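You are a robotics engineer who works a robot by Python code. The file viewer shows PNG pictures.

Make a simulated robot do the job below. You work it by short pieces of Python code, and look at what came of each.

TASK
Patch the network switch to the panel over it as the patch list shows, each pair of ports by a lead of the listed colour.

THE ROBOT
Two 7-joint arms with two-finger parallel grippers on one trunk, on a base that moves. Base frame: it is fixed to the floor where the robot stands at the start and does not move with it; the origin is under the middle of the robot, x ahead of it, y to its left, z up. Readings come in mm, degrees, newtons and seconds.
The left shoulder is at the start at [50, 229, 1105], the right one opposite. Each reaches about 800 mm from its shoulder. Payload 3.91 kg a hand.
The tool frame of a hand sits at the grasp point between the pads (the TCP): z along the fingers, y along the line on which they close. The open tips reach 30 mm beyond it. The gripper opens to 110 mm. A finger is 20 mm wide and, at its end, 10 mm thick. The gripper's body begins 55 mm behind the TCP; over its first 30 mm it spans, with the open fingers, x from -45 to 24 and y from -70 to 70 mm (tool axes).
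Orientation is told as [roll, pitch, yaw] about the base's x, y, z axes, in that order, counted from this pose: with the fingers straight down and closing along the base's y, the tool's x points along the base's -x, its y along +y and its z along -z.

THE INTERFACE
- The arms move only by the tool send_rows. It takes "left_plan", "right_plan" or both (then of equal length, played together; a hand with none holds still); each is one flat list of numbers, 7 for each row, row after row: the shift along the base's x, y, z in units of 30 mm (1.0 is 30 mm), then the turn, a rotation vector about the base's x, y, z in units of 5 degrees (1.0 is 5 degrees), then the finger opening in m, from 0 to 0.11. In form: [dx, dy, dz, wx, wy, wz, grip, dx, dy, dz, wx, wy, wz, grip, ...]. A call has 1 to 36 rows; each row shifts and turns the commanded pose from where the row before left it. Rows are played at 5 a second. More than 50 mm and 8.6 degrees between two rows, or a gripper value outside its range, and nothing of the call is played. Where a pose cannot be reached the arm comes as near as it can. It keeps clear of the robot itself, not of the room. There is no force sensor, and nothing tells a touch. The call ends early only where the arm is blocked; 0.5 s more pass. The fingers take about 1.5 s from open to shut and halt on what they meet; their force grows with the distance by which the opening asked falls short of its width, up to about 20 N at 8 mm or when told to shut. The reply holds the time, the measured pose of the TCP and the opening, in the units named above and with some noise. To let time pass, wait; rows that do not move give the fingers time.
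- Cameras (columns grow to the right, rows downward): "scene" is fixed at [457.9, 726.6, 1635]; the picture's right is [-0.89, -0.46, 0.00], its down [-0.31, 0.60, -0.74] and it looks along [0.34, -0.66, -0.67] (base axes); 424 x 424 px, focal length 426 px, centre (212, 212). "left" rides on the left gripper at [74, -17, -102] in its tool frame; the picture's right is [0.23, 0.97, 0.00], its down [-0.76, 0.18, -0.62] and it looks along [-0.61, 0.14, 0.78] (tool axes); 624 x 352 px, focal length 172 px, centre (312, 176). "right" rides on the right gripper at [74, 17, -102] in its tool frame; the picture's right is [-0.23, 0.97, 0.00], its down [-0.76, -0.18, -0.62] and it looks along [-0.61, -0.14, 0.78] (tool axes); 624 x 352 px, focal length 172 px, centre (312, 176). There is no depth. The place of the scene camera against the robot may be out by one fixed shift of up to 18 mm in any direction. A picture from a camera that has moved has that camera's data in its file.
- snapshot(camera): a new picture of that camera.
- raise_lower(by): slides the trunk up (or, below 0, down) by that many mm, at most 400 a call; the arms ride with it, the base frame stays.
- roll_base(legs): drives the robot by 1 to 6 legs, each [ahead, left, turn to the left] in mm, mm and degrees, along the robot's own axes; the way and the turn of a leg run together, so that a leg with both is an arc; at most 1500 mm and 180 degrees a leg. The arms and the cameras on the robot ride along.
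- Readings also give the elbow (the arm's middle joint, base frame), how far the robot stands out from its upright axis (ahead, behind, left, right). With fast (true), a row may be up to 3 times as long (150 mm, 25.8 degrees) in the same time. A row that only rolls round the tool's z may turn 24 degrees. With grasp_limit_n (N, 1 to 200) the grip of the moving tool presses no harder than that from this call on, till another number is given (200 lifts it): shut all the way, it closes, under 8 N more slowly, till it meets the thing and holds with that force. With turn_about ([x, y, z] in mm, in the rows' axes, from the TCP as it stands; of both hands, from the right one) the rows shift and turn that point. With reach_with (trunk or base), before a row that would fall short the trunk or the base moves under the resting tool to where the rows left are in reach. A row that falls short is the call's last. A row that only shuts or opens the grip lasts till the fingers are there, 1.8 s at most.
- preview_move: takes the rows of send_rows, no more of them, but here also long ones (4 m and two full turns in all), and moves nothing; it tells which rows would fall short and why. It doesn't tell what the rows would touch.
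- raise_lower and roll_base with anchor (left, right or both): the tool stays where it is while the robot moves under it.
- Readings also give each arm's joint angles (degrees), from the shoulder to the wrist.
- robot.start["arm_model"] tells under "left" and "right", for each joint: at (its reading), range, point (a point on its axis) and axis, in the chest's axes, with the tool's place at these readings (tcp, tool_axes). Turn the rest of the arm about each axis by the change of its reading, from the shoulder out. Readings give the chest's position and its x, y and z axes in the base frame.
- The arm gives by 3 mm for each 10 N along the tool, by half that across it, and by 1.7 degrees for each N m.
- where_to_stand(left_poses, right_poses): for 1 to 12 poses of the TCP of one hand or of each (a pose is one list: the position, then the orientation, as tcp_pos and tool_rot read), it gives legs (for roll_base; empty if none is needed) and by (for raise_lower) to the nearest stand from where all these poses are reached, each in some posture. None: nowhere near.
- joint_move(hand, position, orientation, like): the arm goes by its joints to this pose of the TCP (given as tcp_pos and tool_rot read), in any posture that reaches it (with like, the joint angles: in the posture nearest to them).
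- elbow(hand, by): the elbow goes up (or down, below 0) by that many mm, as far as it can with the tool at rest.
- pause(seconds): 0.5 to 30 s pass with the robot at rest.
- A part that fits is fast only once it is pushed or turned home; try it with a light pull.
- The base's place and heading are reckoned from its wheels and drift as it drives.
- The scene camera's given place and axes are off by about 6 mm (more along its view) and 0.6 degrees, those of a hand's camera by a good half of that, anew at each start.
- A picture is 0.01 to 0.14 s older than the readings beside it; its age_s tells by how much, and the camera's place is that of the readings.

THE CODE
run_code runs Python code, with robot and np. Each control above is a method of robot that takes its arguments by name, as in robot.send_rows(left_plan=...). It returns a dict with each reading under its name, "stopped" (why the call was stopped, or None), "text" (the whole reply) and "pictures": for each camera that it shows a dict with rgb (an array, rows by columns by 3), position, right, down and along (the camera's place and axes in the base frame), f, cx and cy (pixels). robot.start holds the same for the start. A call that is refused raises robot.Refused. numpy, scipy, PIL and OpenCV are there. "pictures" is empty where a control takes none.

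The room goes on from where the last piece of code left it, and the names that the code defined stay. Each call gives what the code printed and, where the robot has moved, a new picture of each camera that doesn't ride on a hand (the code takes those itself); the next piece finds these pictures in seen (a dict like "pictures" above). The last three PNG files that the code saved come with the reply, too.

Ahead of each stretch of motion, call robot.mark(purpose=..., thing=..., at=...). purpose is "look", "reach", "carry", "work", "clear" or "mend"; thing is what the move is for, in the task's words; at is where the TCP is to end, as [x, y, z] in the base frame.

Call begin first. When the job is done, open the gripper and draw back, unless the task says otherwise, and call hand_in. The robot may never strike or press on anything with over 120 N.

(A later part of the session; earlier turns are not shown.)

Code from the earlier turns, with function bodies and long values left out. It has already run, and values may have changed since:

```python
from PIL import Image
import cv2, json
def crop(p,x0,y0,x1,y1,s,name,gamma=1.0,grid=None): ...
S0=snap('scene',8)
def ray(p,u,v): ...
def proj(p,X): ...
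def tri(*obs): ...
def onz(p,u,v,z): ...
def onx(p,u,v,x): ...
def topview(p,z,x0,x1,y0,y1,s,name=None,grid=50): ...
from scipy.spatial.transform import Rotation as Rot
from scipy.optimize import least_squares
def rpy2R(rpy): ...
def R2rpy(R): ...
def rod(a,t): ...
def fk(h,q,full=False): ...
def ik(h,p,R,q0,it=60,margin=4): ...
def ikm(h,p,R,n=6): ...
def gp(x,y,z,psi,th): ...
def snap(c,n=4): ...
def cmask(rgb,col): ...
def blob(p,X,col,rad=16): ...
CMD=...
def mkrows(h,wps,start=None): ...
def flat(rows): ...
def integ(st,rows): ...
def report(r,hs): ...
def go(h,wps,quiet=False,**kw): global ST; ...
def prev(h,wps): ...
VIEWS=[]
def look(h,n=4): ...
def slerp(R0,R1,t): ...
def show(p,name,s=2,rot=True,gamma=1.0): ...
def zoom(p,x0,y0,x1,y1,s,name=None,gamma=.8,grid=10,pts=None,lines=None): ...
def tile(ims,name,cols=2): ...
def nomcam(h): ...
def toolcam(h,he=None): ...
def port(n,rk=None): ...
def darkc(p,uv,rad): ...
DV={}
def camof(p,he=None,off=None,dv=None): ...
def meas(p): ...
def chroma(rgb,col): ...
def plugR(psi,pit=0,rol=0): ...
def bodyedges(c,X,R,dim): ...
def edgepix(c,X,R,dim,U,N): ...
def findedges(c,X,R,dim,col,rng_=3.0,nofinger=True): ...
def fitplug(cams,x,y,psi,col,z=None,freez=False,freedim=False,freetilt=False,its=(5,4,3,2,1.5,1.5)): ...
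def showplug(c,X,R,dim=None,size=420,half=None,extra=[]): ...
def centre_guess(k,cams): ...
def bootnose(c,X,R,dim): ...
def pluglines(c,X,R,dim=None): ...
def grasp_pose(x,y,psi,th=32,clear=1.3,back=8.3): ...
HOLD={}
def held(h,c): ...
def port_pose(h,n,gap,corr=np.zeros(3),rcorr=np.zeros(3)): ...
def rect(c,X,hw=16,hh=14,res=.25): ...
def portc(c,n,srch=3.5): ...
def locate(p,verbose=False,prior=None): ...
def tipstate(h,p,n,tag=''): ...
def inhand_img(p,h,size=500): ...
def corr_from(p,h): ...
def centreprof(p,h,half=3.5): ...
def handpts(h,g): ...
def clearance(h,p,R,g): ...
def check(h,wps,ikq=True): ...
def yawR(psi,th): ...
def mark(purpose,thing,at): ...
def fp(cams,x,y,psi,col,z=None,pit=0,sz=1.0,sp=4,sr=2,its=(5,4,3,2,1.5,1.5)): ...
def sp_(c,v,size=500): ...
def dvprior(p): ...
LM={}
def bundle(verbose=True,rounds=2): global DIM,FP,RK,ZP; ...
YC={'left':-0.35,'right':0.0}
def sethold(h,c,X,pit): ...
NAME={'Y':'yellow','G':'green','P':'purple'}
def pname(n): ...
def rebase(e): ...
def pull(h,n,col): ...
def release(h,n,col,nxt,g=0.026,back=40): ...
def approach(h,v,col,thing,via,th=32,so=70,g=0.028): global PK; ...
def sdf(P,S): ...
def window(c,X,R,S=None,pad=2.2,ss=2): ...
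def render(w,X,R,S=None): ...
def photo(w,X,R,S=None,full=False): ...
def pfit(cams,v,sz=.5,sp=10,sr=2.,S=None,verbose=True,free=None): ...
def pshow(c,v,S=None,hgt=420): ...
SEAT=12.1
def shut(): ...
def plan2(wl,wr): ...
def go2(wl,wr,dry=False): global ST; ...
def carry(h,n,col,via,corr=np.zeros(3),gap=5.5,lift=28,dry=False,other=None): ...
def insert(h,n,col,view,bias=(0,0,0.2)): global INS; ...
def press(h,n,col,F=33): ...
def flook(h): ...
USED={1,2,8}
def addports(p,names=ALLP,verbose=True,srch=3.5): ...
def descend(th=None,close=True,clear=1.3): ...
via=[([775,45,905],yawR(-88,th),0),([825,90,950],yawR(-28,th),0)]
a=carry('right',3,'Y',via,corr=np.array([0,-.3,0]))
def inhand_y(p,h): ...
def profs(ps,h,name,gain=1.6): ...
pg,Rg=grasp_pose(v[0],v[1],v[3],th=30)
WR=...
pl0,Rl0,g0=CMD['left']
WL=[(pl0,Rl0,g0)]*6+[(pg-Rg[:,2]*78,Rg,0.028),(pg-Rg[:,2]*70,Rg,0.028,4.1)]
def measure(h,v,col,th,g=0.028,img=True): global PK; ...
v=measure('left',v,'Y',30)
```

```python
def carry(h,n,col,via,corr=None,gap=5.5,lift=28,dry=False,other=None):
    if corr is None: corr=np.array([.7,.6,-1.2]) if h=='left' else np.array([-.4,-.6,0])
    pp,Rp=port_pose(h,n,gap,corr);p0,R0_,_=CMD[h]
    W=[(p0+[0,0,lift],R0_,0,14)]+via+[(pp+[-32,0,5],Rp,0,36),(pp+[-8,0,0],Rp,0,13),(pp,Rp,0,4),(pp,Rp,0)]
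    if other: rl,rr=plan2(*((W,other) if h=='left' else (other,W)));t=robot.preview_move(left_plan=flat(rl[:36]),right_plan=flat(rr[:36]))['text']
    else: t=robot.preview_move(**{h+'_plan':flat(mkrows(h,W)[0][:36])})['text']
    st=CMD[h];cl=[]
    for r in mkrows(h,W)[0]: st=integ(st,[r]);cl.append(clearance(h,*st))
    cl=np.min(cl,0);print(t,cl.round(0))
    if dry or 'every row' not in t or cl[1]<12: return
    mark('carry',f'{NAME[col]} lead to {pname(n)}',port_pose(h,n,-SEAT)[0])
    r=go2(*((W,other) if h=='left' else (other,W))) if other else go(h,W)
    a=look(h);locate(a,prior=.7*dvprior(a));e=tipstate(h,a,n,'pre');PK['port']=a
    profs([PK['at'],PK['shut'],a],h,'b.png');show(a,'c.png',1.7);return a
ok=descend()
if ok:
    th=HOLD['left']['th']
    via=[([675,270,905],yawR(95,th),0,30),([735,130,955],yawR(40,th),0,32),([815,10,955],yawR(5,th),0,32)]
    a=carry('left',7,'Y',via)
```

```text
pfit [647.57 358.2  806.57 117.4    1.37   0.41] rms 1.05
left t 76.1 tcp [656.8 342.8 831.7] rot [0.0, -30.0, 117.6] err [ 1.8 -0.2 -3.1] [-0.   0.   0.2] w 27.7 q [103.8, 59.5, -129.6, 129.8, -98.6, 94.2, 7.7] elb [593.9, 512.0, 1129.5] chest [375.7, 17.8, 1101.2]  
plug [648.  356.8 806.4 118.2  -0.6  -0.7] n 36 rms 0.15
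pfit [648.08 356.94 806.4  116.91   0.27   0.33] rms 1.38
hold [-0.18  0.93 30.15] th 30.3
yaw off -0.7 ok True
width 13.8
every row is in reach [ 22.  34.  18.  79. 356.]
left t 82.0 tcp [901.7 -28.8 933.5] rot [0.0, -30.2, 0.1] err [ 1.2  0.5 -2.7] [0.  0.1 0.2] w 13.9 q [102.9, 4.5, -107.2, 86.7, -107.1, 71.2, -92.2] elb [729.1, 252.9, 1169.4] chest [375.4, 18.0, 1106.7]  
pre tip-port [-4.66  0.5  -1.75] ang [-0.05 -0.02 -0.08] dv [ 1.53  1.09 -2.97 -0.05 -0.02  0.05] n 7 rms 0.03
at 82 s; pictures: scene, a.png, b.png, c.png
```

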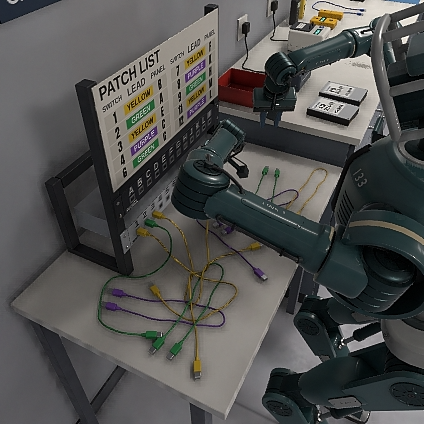

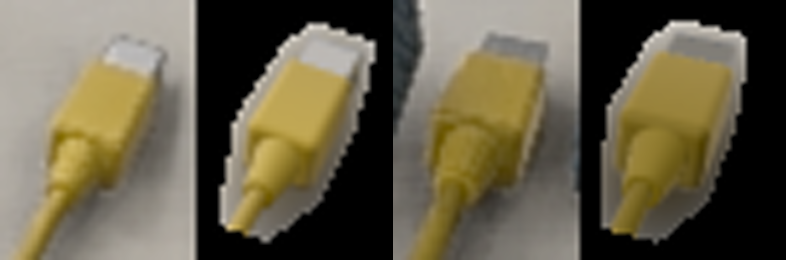

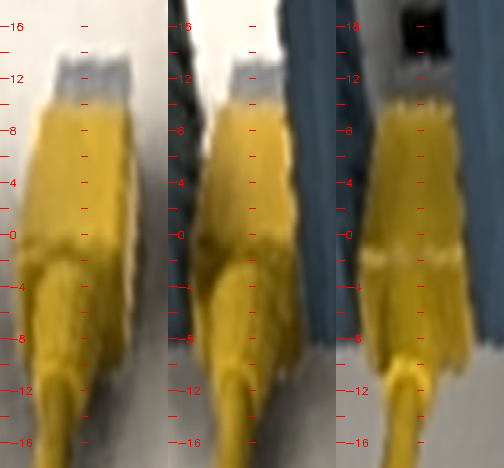

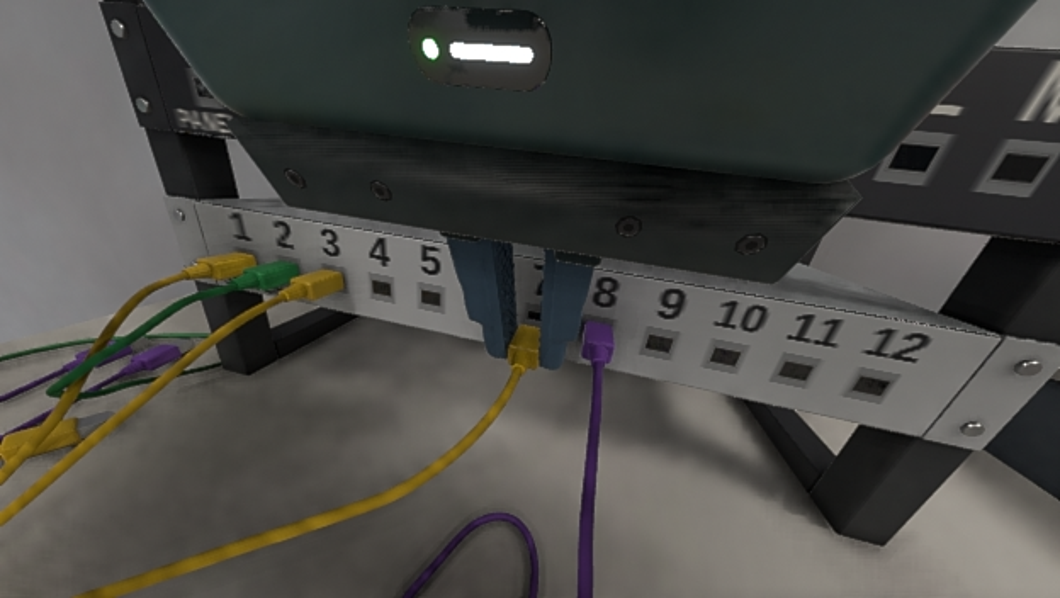

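```python
ok=insert('left',7,'Y',a,bias=(0,0,0.1))
profs(INS['views'],'left','a.png')
S=snap('scene',4);crop(S,80,190,290,400,5,'b.png',gamma=.85);
```

```text
fed tip-port [4.46 0.02 1.03] ang [-0.1  -0.   -0.16] dv [-0.5   1.17 -1.51 -0.1  -0.   -0.03] n 7 rms 0.04
home tip-port [10.89 -0.1   0.89] ang [-0.04  0.47 -0.21] dv [-5.66  1.04 -0.83 -0.04  0.47 -0.07] n 6 rms 0.06
force about 39 N
pull tip-port [10.83 -0.06  0.99] ang [-0.12  0.02 -0.21] dv [ 3.06  1.11 -3.26 -0.12  0.02 -0.08] n 6 rms 0.05
HOLDS 0.06 t 86.1 w 13.9
at 87 s; pictures: scene, a.png, b.png
```

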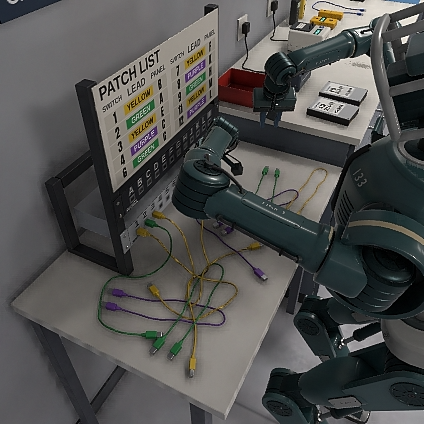

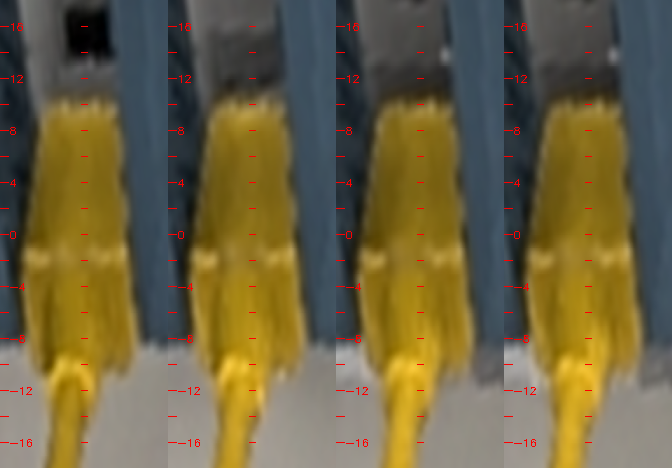

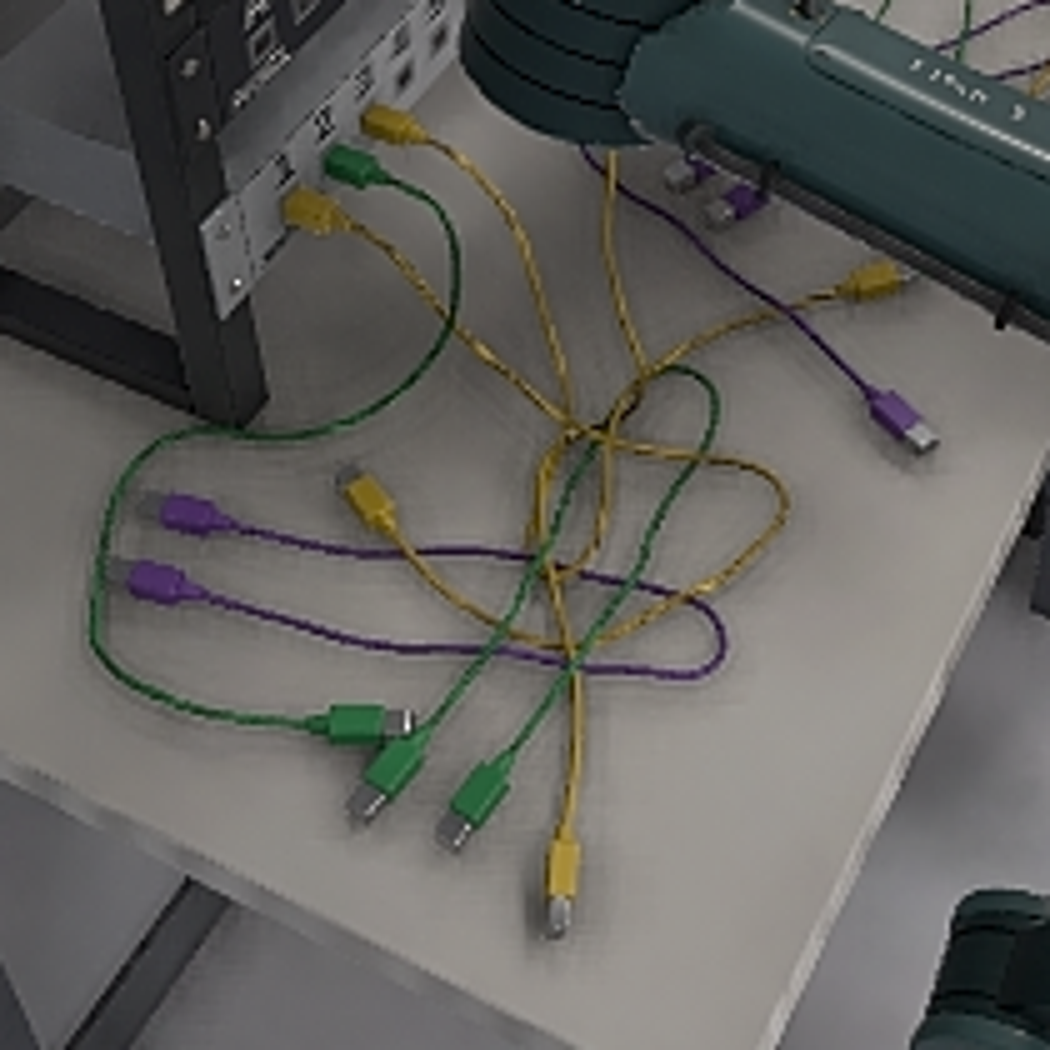

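```python
USED.add(7)
Xs=[];us=[]
for n,q in {1:(138,230.5),2:(146,222.2),11:(204.4,157),12:(210,151),'A':(132.3,198.5),'B':(141,190.3),'C':(149.3,182.3),'L':(203.8,127),'M':(209.5,121)}.items(): Xs.append(port(n));us.append(q)
for k,q in {'G1a':(128.3,340.0),'G1b':(137.3,325.8),'P1a':(111,306.2),'P1b':(117.4,292.4),'P3a':(221.3,221.5),'P3b':(229.5,229.2),'G3a':(265.2,170.7),'G3b':(277.2,172.5)}.items(): Xs.append(LM[k]['v'][:3]);us.append(q)
Xs+=[[647.5,358,806.3],[686.5,140.1,806.5],[737.5,6.5,807]];us+=[(215.5,369.5),(241.5,285.5),(245.7,242)]
def scam(p,d):
    R=Rot.from_rotvec(np.radians(d[3:])).as_matrix();q=dict(p);q['position']=S0['position']+d[:3]
    for k in('right','down','along'):q[k]=R@S0[k]
    return q
s=least_squares(lambda d:(proj(scam(S0,d),np.array(Xs))-np.array(us)).ravel(),np.zeros(6));SD=s.x;print(SD.round(2),np.sqrt((s.fun**2).mean()).round(2))
def scene(): return scam(snap('scene',4),SD)
cS=scam(S,SD)
topview(cS,808,580,1000,-80,440,2,'a.png');
```

```text
[-5.91  7.44 -8.57  0.48 -0.47 -0.11] 0.27
at 87 s; pictures: a.png
```

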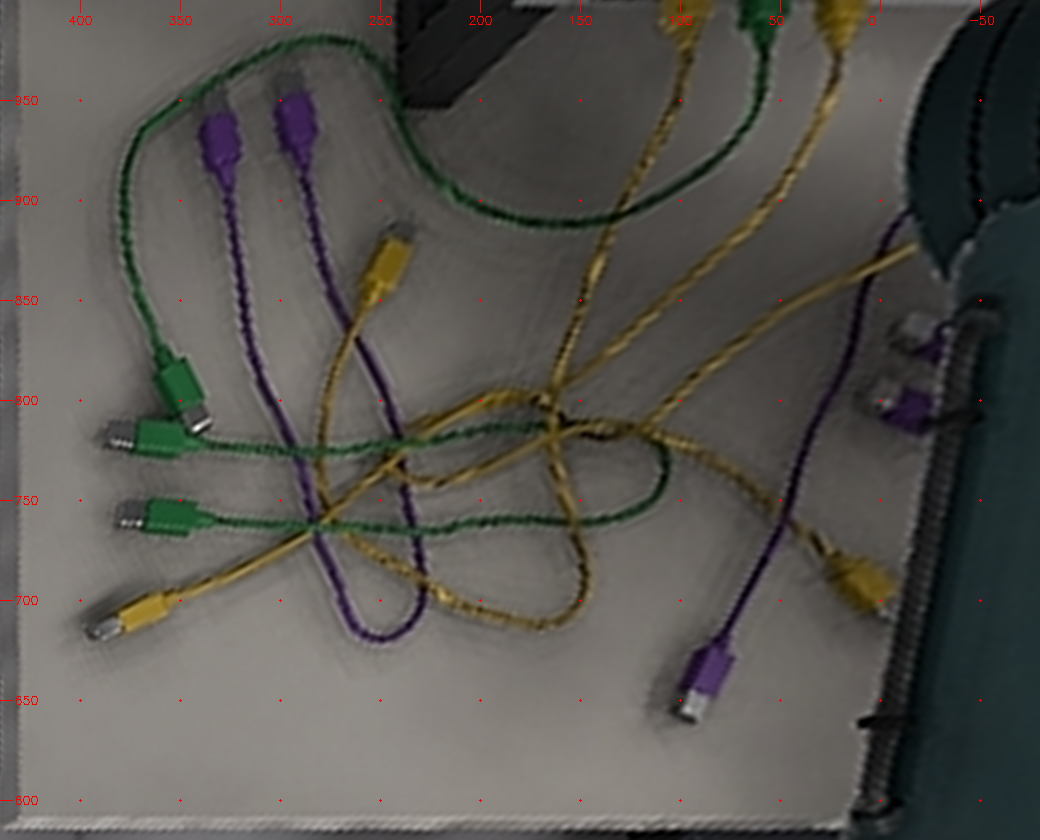

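```python
ZOFF={'left':-0.6,'right':-0.1}
def descend(th=None,close=True,clear=1.5):
    h=PK['h'];th=th or PK['th'];c=camof(PK['pre']);v=pfit([c],PK['v'],sz=.1)
    pg,Rg=grasp_pose(v[0],v[1],v[3],th=th,clear=clear);pg=pg-DV[PK['pre']['id']][:3]*.6-(np.array([1,.3,-1.9]) if h=='left' else np.array([0,-.5,.3]))*.4
    g=PK['g'];r=go(h,[(pg-Rg[:,2]*14,Rg,g,28),(pg-Rg[:,2]*3,Rg,g,11),(pg,Rg,g,3)])
    a=flook(h);DV[a['id']]=.7*DV[a['id']]+.3*DV[PK['pre']['id']];c2=camof(a);w=fp([c2],v[0],v[1],v[3],PK['col'],pit=v[4],sz=.1);w[4]=v[4];w=pfit([c2],w,sz=.08)
    d=w[:3]-c2['position'];X=w[:3]+d*ZOFF[h]/d[2]
    PK.update(at=a,v2=w,v1=v);sethold(h,c2,X,w[4]);dy=(w[3]-R2rpy(c2['tR'])[2]+180)%360-180
    ok=abs(HOLD[h]['y'])<3 and abs(dy)<7 and not r['stopped'];print('yaw off',round(dy,1),'ok',ok)
    tile([pshow(c,v,hgt=260),pshow(c2,w,hgt=260)],'a.png')
    if ok and close: return shut()
    return False
def reach(h,v,col,thing,rel,via,th=30,so=70,g=0.028,other=None):
    pg,Rg=grasp_pose(v[0],v[1],v[3],th=th)
    W=via+[(pg-Rg[:,2]*(so+8),Rg,g),(pg-Rg[:,2]*so,Rg,g,4.1)]
    W0=release(h,0,col,[]) if rel else []
    if other: rl,rr=plan2(*((W0+W+[(pg,Rg,g)],other) if h=='left' else (other,W0+W+[(pg,Rg,g)])));t=robot.preview_move(left_plan=flat(rl[:36]),right_plan=flat(rr[:36]))['text']
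    else: t=robot.preview_move(**{h+'_plan':flat(mkrows(h,W0+W+[(pg,Rg,g)])[0][:36])})['text']
    st=CMD[h];cl=[]
    for r in mkrows(h,W0+W+[(pg,Rg,g)])[0]: st=integ(st,[r]);cl.append(clearance(h,*st))
    cl=np.min(cl[len(W0):],0);print(t,cl.round(0))
    if 'every row' not in t or cl[1]<12 or cl[4]<20: return
    if rel: mark('clear',rel,W0[-1][0]);go(h,W0,quiet=True)
    mark('reach',thing,pg)
    r=go2(*((W,other) if h=='left' else (other,W))) if other else go(h,W)
    return measure(h,v,col,th,g)
v=reach('left',[742,355,806,90],'G','green lead, plug for switch port 6','yellow plug in switch port 7',[([810,130,1005],yawR(35,30),0.028)])
```

```text
every row is in reach [ 25.  38.   2.  63. 357.]
left t 91.6 tcp [741.9 307.2 890.9] rot [0.0, -29.9, 90.0] err [-0.1  2.7 -2.6] [-0.1  0.   0. ] w 28.1 q [108.2, 49.1, -121.2, 123.7, -98.7, 97.6, -17.6] elb [635.6, 473.9, 1162.6] chest [375.8, 19.6, 1105.7]  
plug [741.6 357.8 806.6  86.5   1.6   4.5] n 37 rms 0.3
at 92 s; pictures: scene, b.png
```

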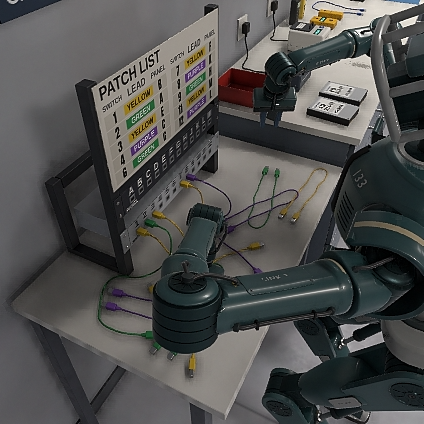

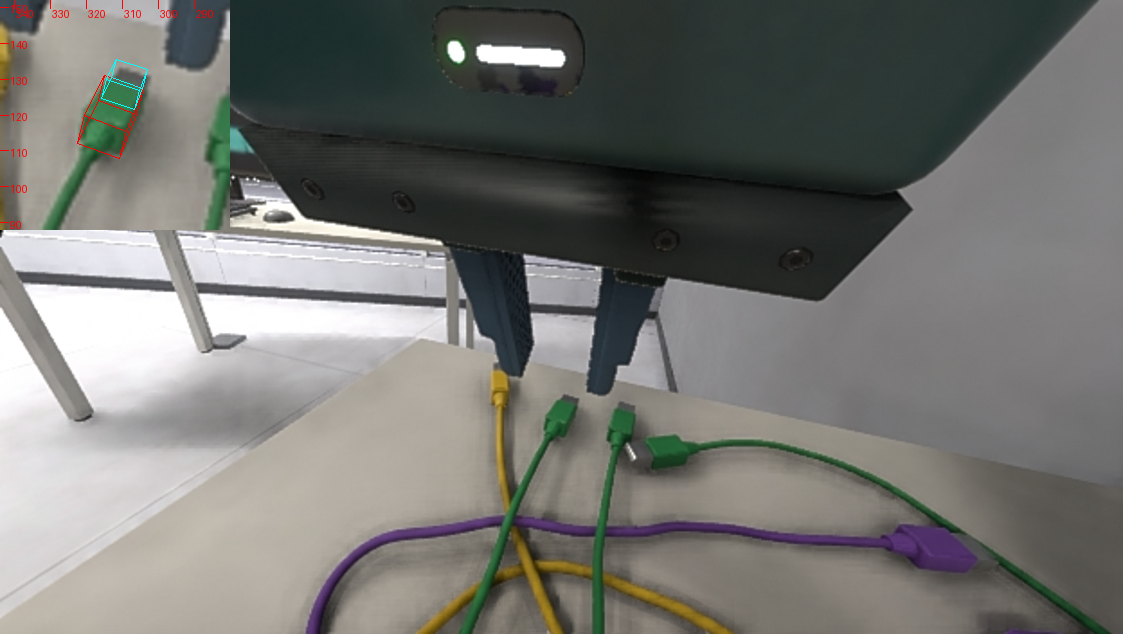

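```python
ok=descend()
if ok:
    th=HOLD['left']['th']
    via=[([735,280,905],yawR(75,th),0,30),([760,140,960],yawR(30,th),0,32),([825,35,955],yawR(3,th),0,32)]
    a=carry('left',6,'G',via,corr=np.array([1.2,1,-2.3]))
```

```text
pfit [742.36 357.74 807.37  82.65   5.52   0.57] rms 0.9
left t 92.9 tcp [740.9 341.3 832.2] rot [0.3, -29.8, 82.6] err [ 0.8  0.3 -2.6] [-0.2  0.3  0.1] w 28.1 q [100.6, 55.2, -125.1, 124.1, -113.6, 91.7, -25.3] elb [613.2, 493.8, 1125.3] chest [375.1, 19.3, 1104.5]  
plug [742.5 358.1 807.1  82.2   4.1  -0.7] n 41 rms 0.22
pfit [742.91 357.74 807.43  82.81   5.71  -0.48] rms 1.16
hold [-1.78 -0.84 30.78] th 35.6
yaw off 0.2 ok True
width 14.2
every row is in reach [ 24.  45.  18.  79. 389.]
left t 97.9 tcp [898.9   5.3 934.1] rot [0.2, -35.4, -0.3] err [ 2.8  1.  -1.3] [ 0.2  0.2 -0. ] w 14.2 q [103.5, 10.9, -108.4, 96.5, -115.4, 71.6, -86.9] elb [726.6, 287.0, 1172.1] chest [375.2, 18.8, 1106.7]  
pre tip-port [-4.98  0.32  0.84] ang [ 0.15 -0.1  -0.17] dv [ 1.68  1.28 -1.54  0.15 -0.1  -0.03] n 6 rms 0.03
at 98 s; pictures: scene, a.png, b.png, c.png
```

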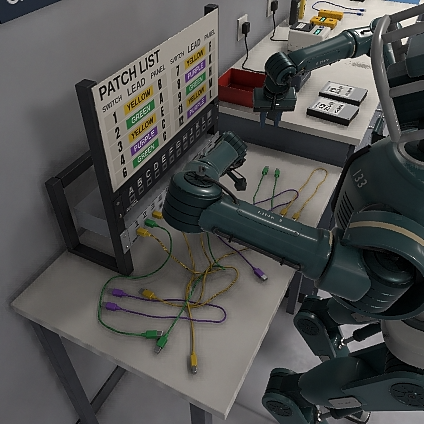

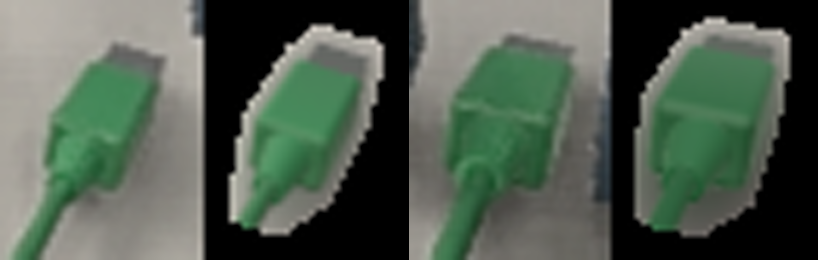

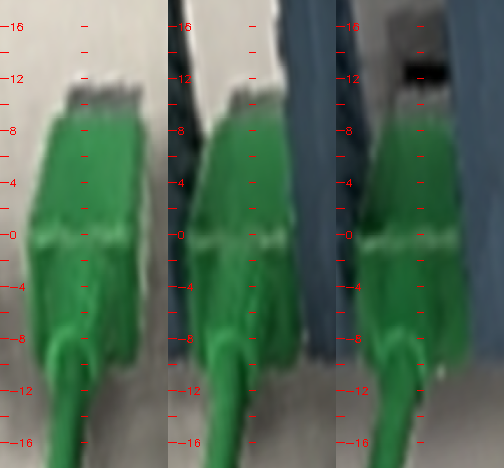

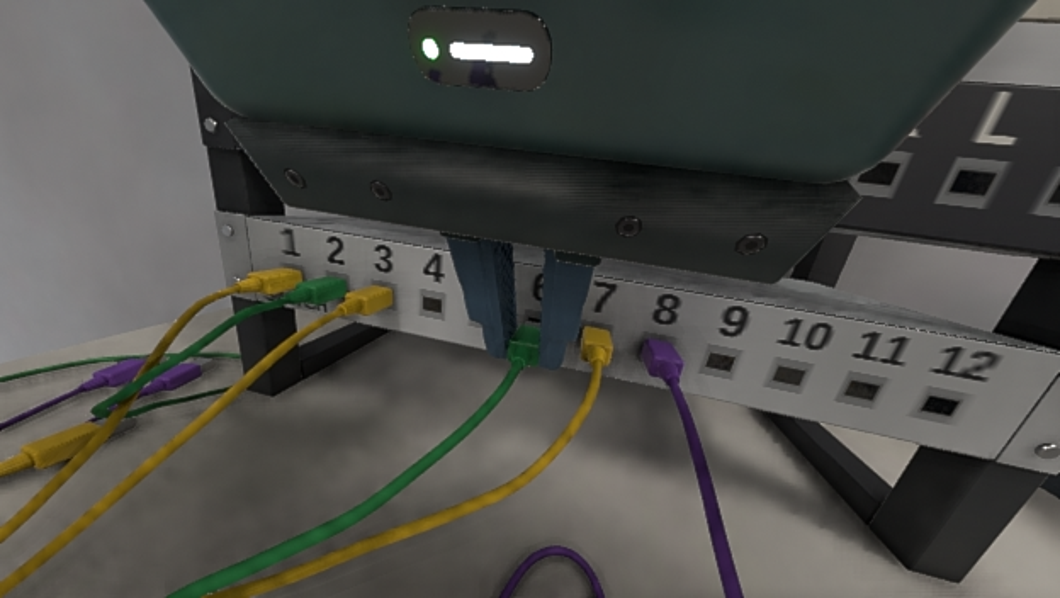

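```python
ok=insert('left',6,'G',a,bias=(0,0,0.1))
profs(INS['views'],'left','a.png')
cS=scene();topview(cS,808,580,1000,-80,440,1.8,'b.png');
```

```text
fed tip-port [4.4  0.32 0.33] ang [ 0.07 -0.14 -0.27] dv [-0.44  1.73 -0.81  0.07 -0.14 -0.13] n 7 rms 0.04
home tip-port [13.45 -0.05  0.15] ang [ 0.12  0.08 -0.3 ] dv [-3.53  1.11  0.35  0.12  0.08 -0.16] n 6 rms 0.03
force about 26 N
pull tip-port [13.43 -0.04  0.26] ang [ 0.02 -0.24 -0.23] dv [ 3.25  1.09 -2.21  0.02 -0.24 -0.1 ] n 6 rms 0.04
HOLDS 0.02 t 101.2 w 14.2
at 101 s; pictures: scene, a.png, b.png
```

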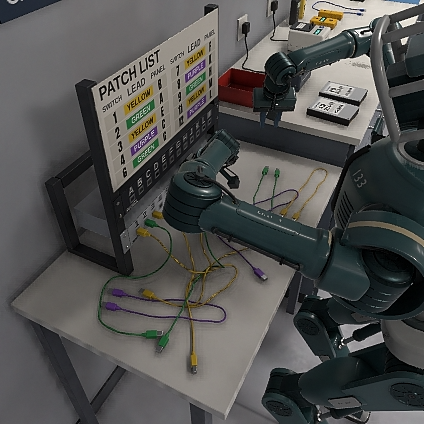

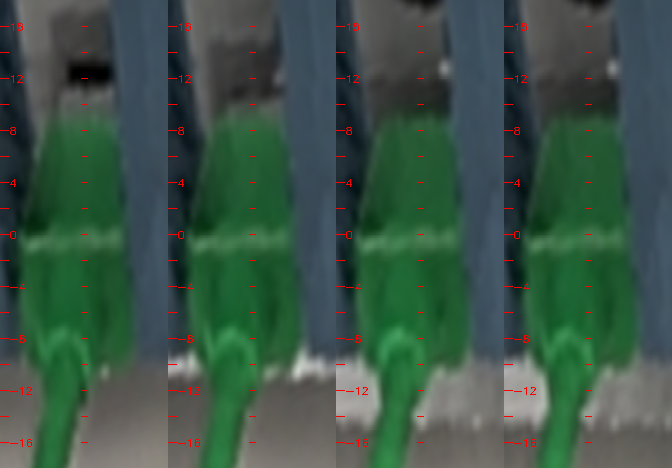

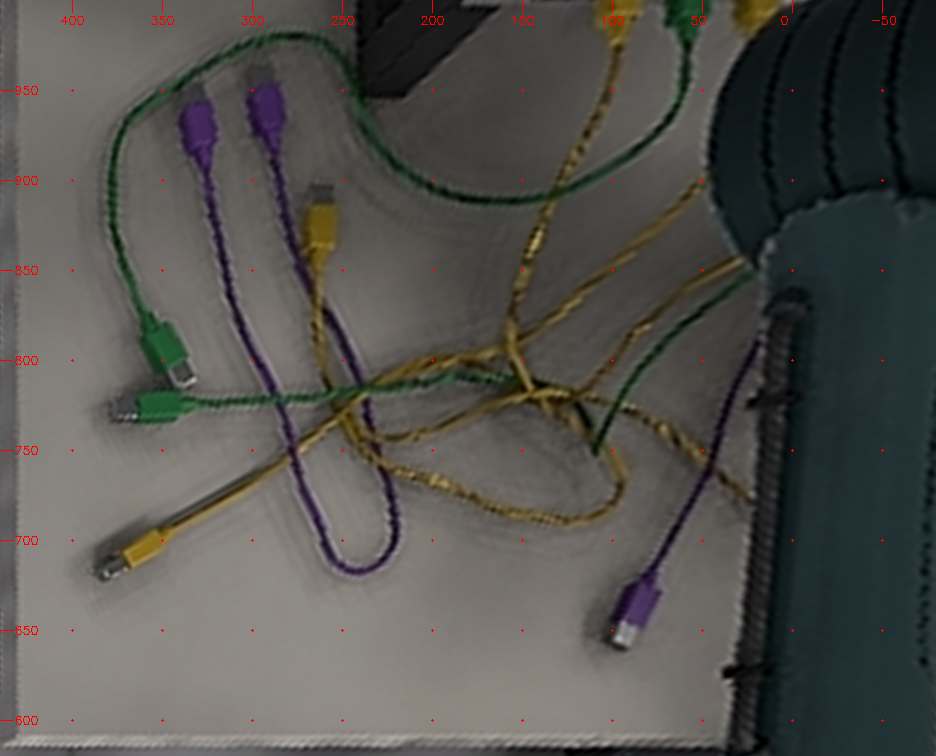

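```python
USED.add(6)
v=reach('left',LM['P1b']['v'],'P','purple lead, plug for switch port 4','green plug in switch port 6',[([835,190,1000],yawR(6,40),0.028)],th=42)
```

```text
every row is in reach [ 15.  15.   2.  34. 390.]
left t 105.4 tcp [875.3 279.7 880.6] rot [0.0, -41.8, 10.6] err [ 0.1  1.  -2.3] [-0.   0.2 -0.1] w 28.1 q [103.3, 56.2, -122.5, 120.9, -140.6, 63.4, -86.0] elb [608.2, 496.1, 1135.5] chest [374.2, 19.1, 1102.8]  
plug [939.  291.2 806.6  11.4   1.3  -0.6] n 34 rms 0.18
at 105 s; pictures: scene, b.png
```

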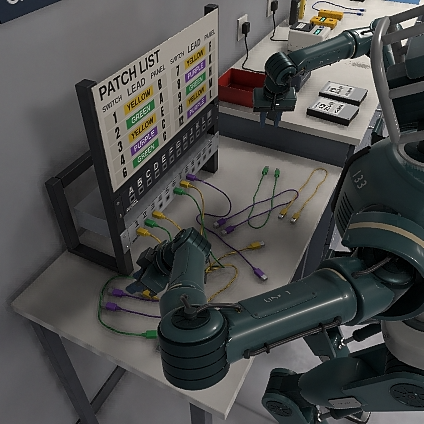

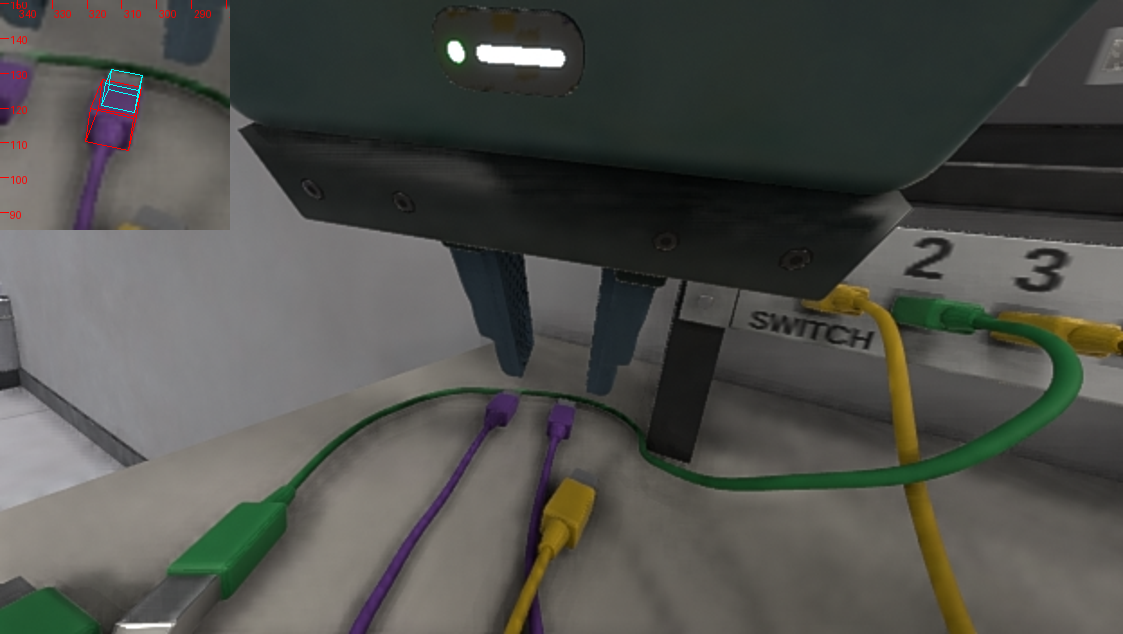

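```python
ok=descend()
if ok:
    th=HOLD['left']['th']
    via=[([865,290,935],yawR(8,th),0,25),([835,200,975],yawR(0,th),0,28),([845,100,960],yawR(0,th),0,28)]
    a=carry('left',4,'P',via,corr=np.array([1.2,1,-2.]))
```

```text
pfit [939.19 291.27 806.33  11.45  -0.2   -0.25] rms 1.11
left t 106.7 tcp [920.7 285.3 831.9] rot [0.0, -41.8, 11.5] err [ 0.6 -0.9 -1.9] [-0.   0.2  0. ] w 28.1 q [95.8, 50.0, -122.3, 107.4, -143.5, 56.2, -85.0] elb [641.3, 474.3, 1113.1] chest [374.2, 19.1, 1102.8]  
plug [938.  290.2 806.7  10.1  -2.1  -1.1] n 43 rms 0.24
pfit [938.46 290.3  806.45  11.34  -0.86  -0.87] rms 2.08
hold [ 1.78 -0.02 32.21] th 41.0
yaw off -0.1 ok True
width 14.0
every row is in reach [ 15.  15.  19.  51. 457.]
left t 112.0 tcp [895.8  73.  934.2] rot [0.1, -40.9, 0.0] err [-0.   0.7 -2.4] [0.1 0.1 0.2] w 14.0 q [105.6, 22.9, -112.2, 108.7, -124.4, 70.0, -83.2] elb [707.2, 348.6, 1176.3] chest [374.2, 19.1, 1102.5]  
pre tip-port [-7.36  1.01 -0.75] ang [ 0.1  -0.03  0.06] dv [-0.67  1.83 -2.77  0.1  -0.03  0.2 ] n 4 rms 0.02
at 112 s; pictures: scene, a.png, b.png, c.png
```

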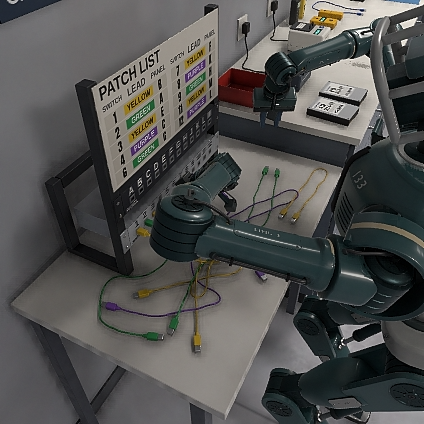

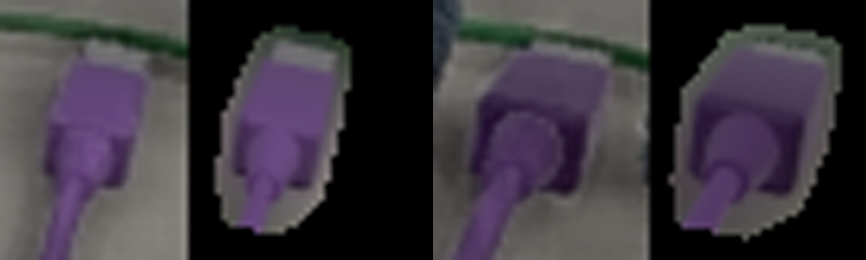

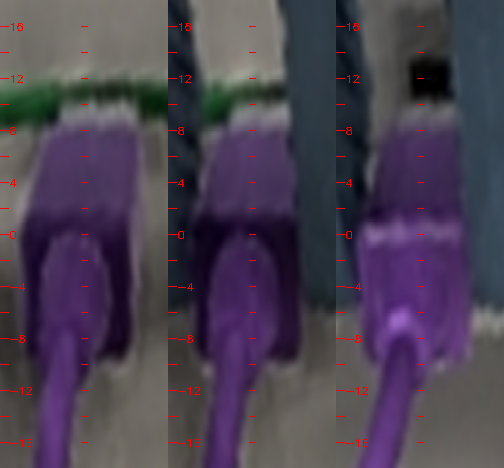

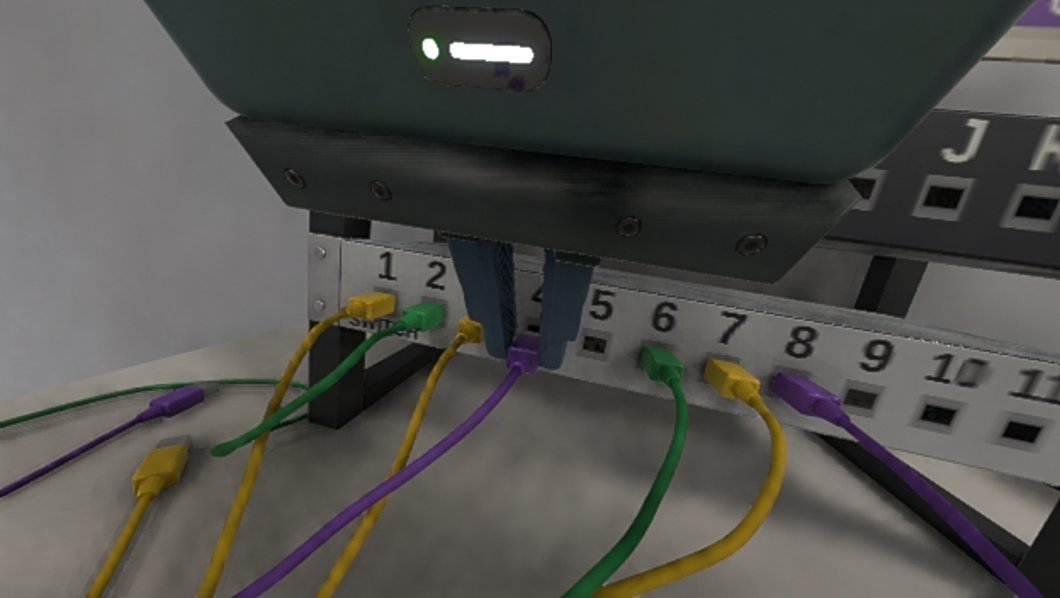

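```python
ok=insert('left',4,'P',a,bias=(0,0,0.1))
profs(INS['views'],'left','a.png')
```

```text
fed tip-port [4.93 0.05 0.88] ang [0.1  0.02 0.02] dv [-2.22  1.83 -1.37  0.1   0.02  0.15] n 4 rms 0.03
home tip-port [11.68 -0.07  0.49] ang [ 0.16  0.52 -0.05] dv [-7.92  1.71 -0.6   0.16  0.52  0.08] n 4 rms 0.03
force about 35 N
pull tip-port [11.42 -0.06  0.6 ] ang [ 0.08  0.13 -0.05] dv [ 0.89  1.74 -3.31  0.08  0.13  0.08] n 4 rms 0.01
HOLDS 0.26 t 115.4 w 14.0
at 115 s; pictures: scene, a.png
```

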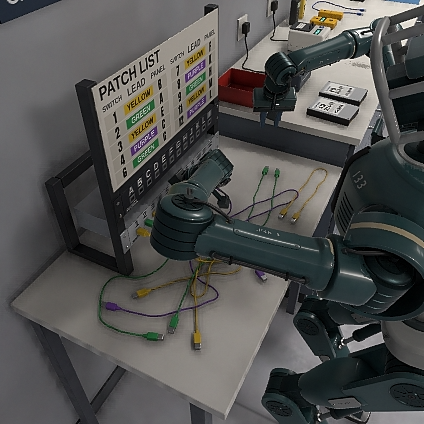

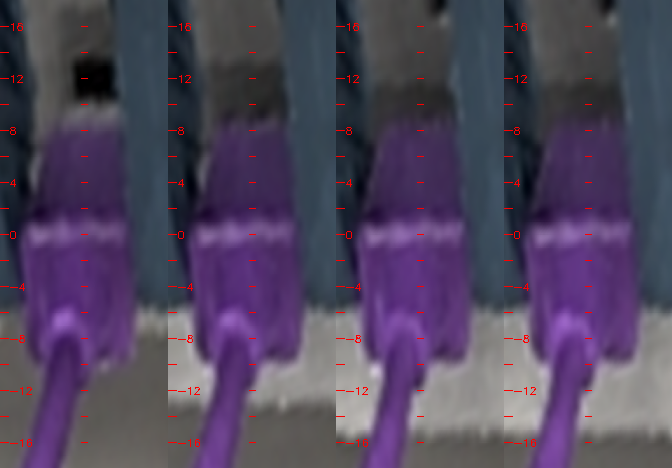

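```python
USED.add(4)
mark('clear','purple plug in switch port 4',[790,260,1040])
go('left',release('left',4,'P',[]),quiet=True)
v=reach('right',LM['G3a']['v'],'G','green lead, plug for switch port 9',None,[],th=30,other=[([790,260,1040],yawR(0,15),0.028,36)])
LC=flook('left');show(LC,'a.png')
```

```text
every row is in reach [ 75.  75.   2.  63. 131.]
left t 118.9 tcp [ 789.7  260.2 1036.7] rot [-0.1, -14.7, -0.1] err [-0.3  0.2 -3.3] [-0.1  0.3 -0.1] w 27.8 q [123.2, 60.1, -105.3, 120.5, -81.7, 86.0, -121.3] elb [573.0, 506.8, 1194.1] chest [375.3, 19.2, 1104.5]  
right t 118.9 tcp [ 797.5 -263.8  892.2] rot [0.1, -29.8, -82.3] err [-2.6 -1.2 -1.3] [ 0.2 -0.1 -0.2] w 28.1 q [111.9, 42.4, -126.4, 114.1, -98.8, 90.2, -29.2] elb [652.8, -406.4, 1182.4] chest [375.3, 19.2, 1104.5]  
plug [ 806.6 -312.8  806.7  -85.4    2.     0.6] n 33 rms 0.35
at 119 s; pictures: scene, b.png, a.png
```

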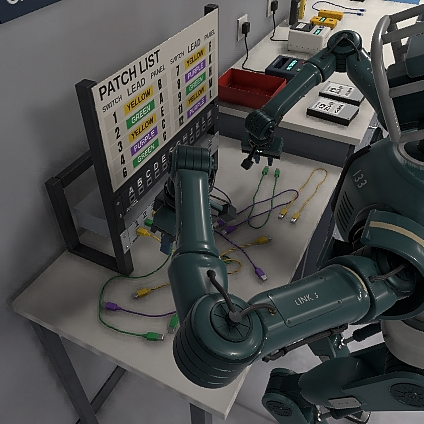

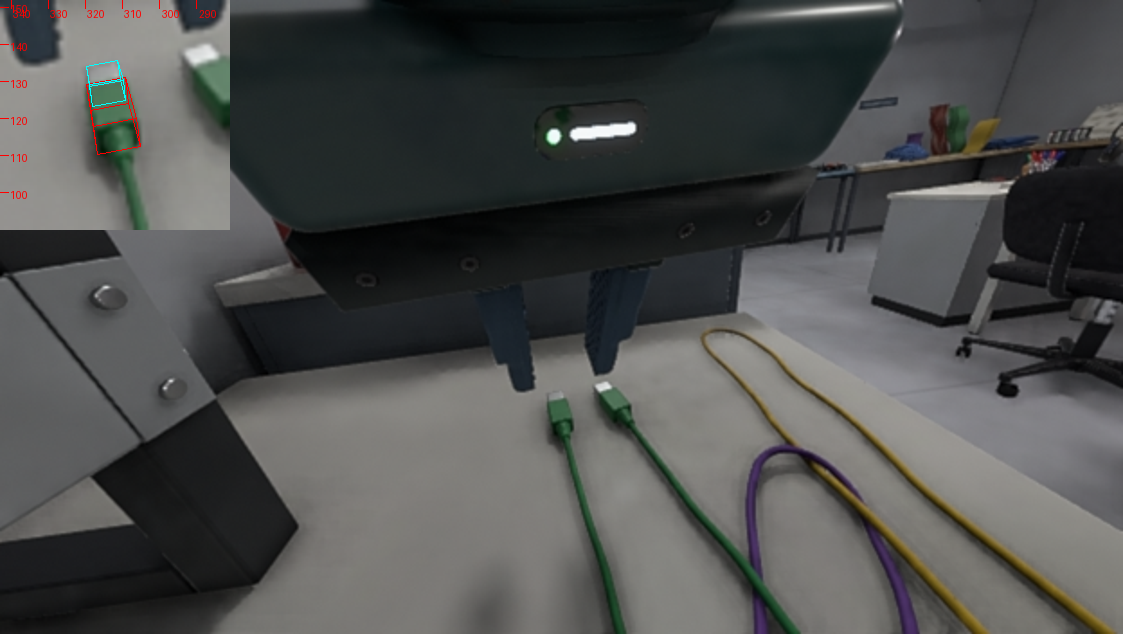

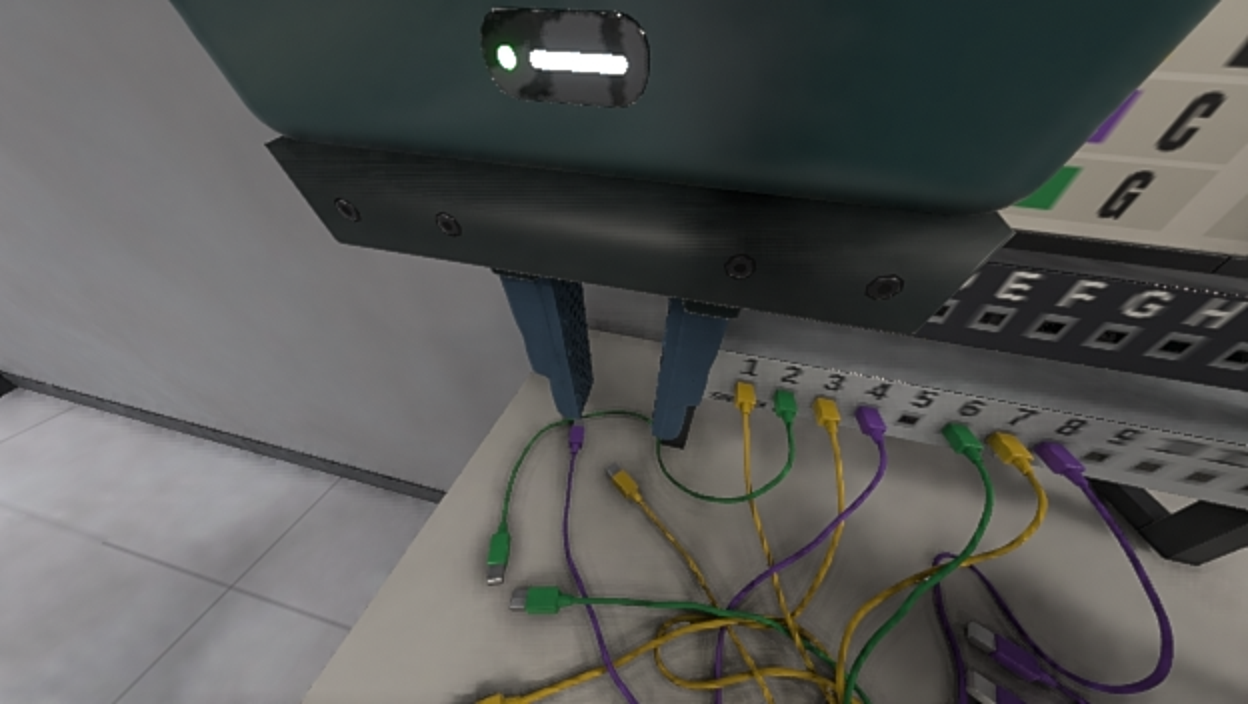

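```python
ok=descend()
if ok:
    th=HOLD['right']['th']
    via=[([800,-250,905],yawR(-58,th),0,30),([822,-135,950],yawR(-10,th),0,32)]
    a=carry('right',9,'G',via,corr=np.array([-.8,-.7,0]))
```

```text
pfit [ 806.55 -312.96  806.4   -83.73   -0.52   -0.36] rms 0.81
right t 120.1 tcp [ 804.7 -297.9  830.9] rot [0.1, -30.0, -83.6] err [-0.9 -0.8 -2.9] [ 0.  -0.1  0.2] w 28.1 q [99.9, 47.2, -124.0, 109.4, -109.4, 87.8, -31.2] elb [644.9, -427.6, 1132.8] chest [374.9, 19.9, 1107.7]  
plug [ 806.3 -311.   806.6  -85.9   -1.6    0.6] n 41 rms 0.35
pfit [ 806.2  -311.84  806.35  -83.89    0.23   -0.6 ] rms 1.21
hold [ 0.1  -0.3  29.37] th 30.2
yaw off -0.2 ok True
width 14.0
every row is in reach [ 20.  32.  17.  78. 133.]
right t 124.9 tcp [902.1 -95.9 932.6] rot [0.3, -30.0, -0.4] err [-0.4 -0.7 -1.9] [ 0.3  0.2 -0.1] w 14.0 q [108.6, 31.7, -113.9, 106.2, -109.4, 64.6, -98.6] elb [685.0, -356.4, 1182.3] chest [374.2, 18.6, 1103.5]  
pre tip-port [-5.47  1.48 -1.  ] ang [ 0.3  -0.04 -0.19] dv [-0.78  0.68 -1.02  0.3  -0.04 -0.06] n 5 rms 0.02
at 125 s; pictures: scene, a.png, b.png, c.png
```

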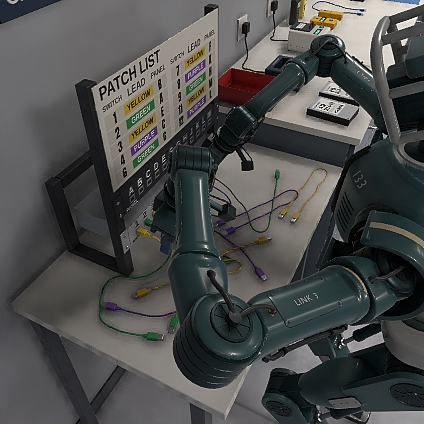

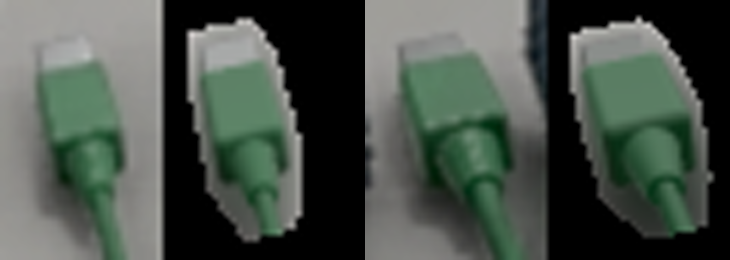

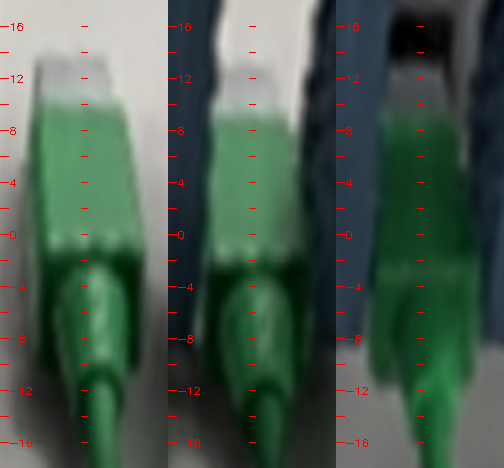

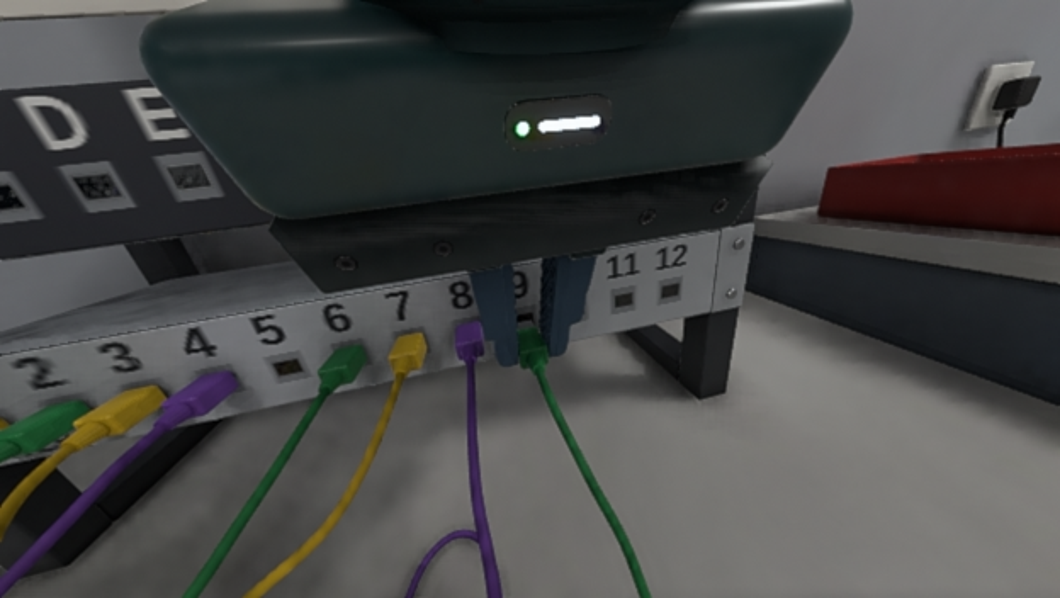

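```python
def inhand(p,h):
    """shift (along the plug's up) and tilt of the held plug against HOLD"""
    c=camof(p);X,Rr=held(h,c);w=window(c,X,Rr,pad=1.5);x=np.zeros(3);st=np.array([.25,1,.2])
    f=lambda x:np.r_[photo(w,X+Rr[:,2]*x[0]+Rr[:,1]*x[2],Rr@plugR(0,x[1]))*.25,x[2]/.5,x[1]/8]
    for it in range(5):
        r=f(x);J=np.stack([(f(x+st*e)-f(x-st*e))/2 for e in np.eye(3)],1);wt=1/np.sqrt(1+(r/.5)**2)
        d=-np.linalg.solve((J*wt[:,None]).T@J+1e-3*np.eye(3),(J*wt[:,None]).T@r);x=x+np.clip(d*1.3,-4,4)*st
        if np.abs(d).max()<.12:break
    return x
def adjust(h,dz,dp=0):
    H=HOLD[h];up=rpy2R([0,-H['th'],0]).T[:,2];H['X']=H['X']+up*dz;H['th']+=dp
for k in('at','shut','port'): print(k,inhand(PK[k],'right').round(2))
```

```text
at [ 0.01 -0.06  0.12]
shut [-0.9  -0.08  0.46]
port [-0.72 -0.42  0.59]
at 125 s; pictures: none, as the robot has not moved
```

```python
def settle(h):
    a=inhand(PK['shut'],h);b=inhand(PK['port'],h);print('in hand: shut',a.round(2),'port',b.round(2))
    if abs(a[0]-b[0])<.6 and abs(a[1]-b[1])<3: m=(a+b)/2;adjust(h,m[0],m[1]*.7);return True
    return False
if settle('right'):
    tipstate('right',a,9)
    ok=insert('right',9,'G',a,bias=(0,0,0))
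    profs(INS['views'],'right','a.png')
```

```text
in hand: shut [-0.9  -0.08  0.46] port [-0.72 -0.42  0.59]
 tip-port [-5.47  1.48 -1.74] ang [ 0.3  -0.21 -0.2 ] dv [-0.78  0.68 -1.02  0.3  -0.04 -0.06] n 5 rms 0.02
fed tip-port [ 4.17 -0.47  0.4 ] ang [ 0.26 -0.15 -0.23] dv [-3.17  0.28 -0.2   0.26 -0.16 -0.09] n 5 rms 0.03
home tip-port [11.73 -0.34  0.34] ang [ 0.13  0.51 -0.16] dv [-7.09  0.81  1.1   0.13  0.51 -0.02] n 4 rms 0.02
force about 35 N
pull tip-port [11.66 -0.31  0.44] ang [ 0.24  0.05 -0.07] dv [ 0.75  0.72 -1.32  0.24  0.05  0.07] n 4 rms 0.02
HOLDS 0.07 t 128.6 w 14.0
at 129 s; pictures: scene, a.png
```

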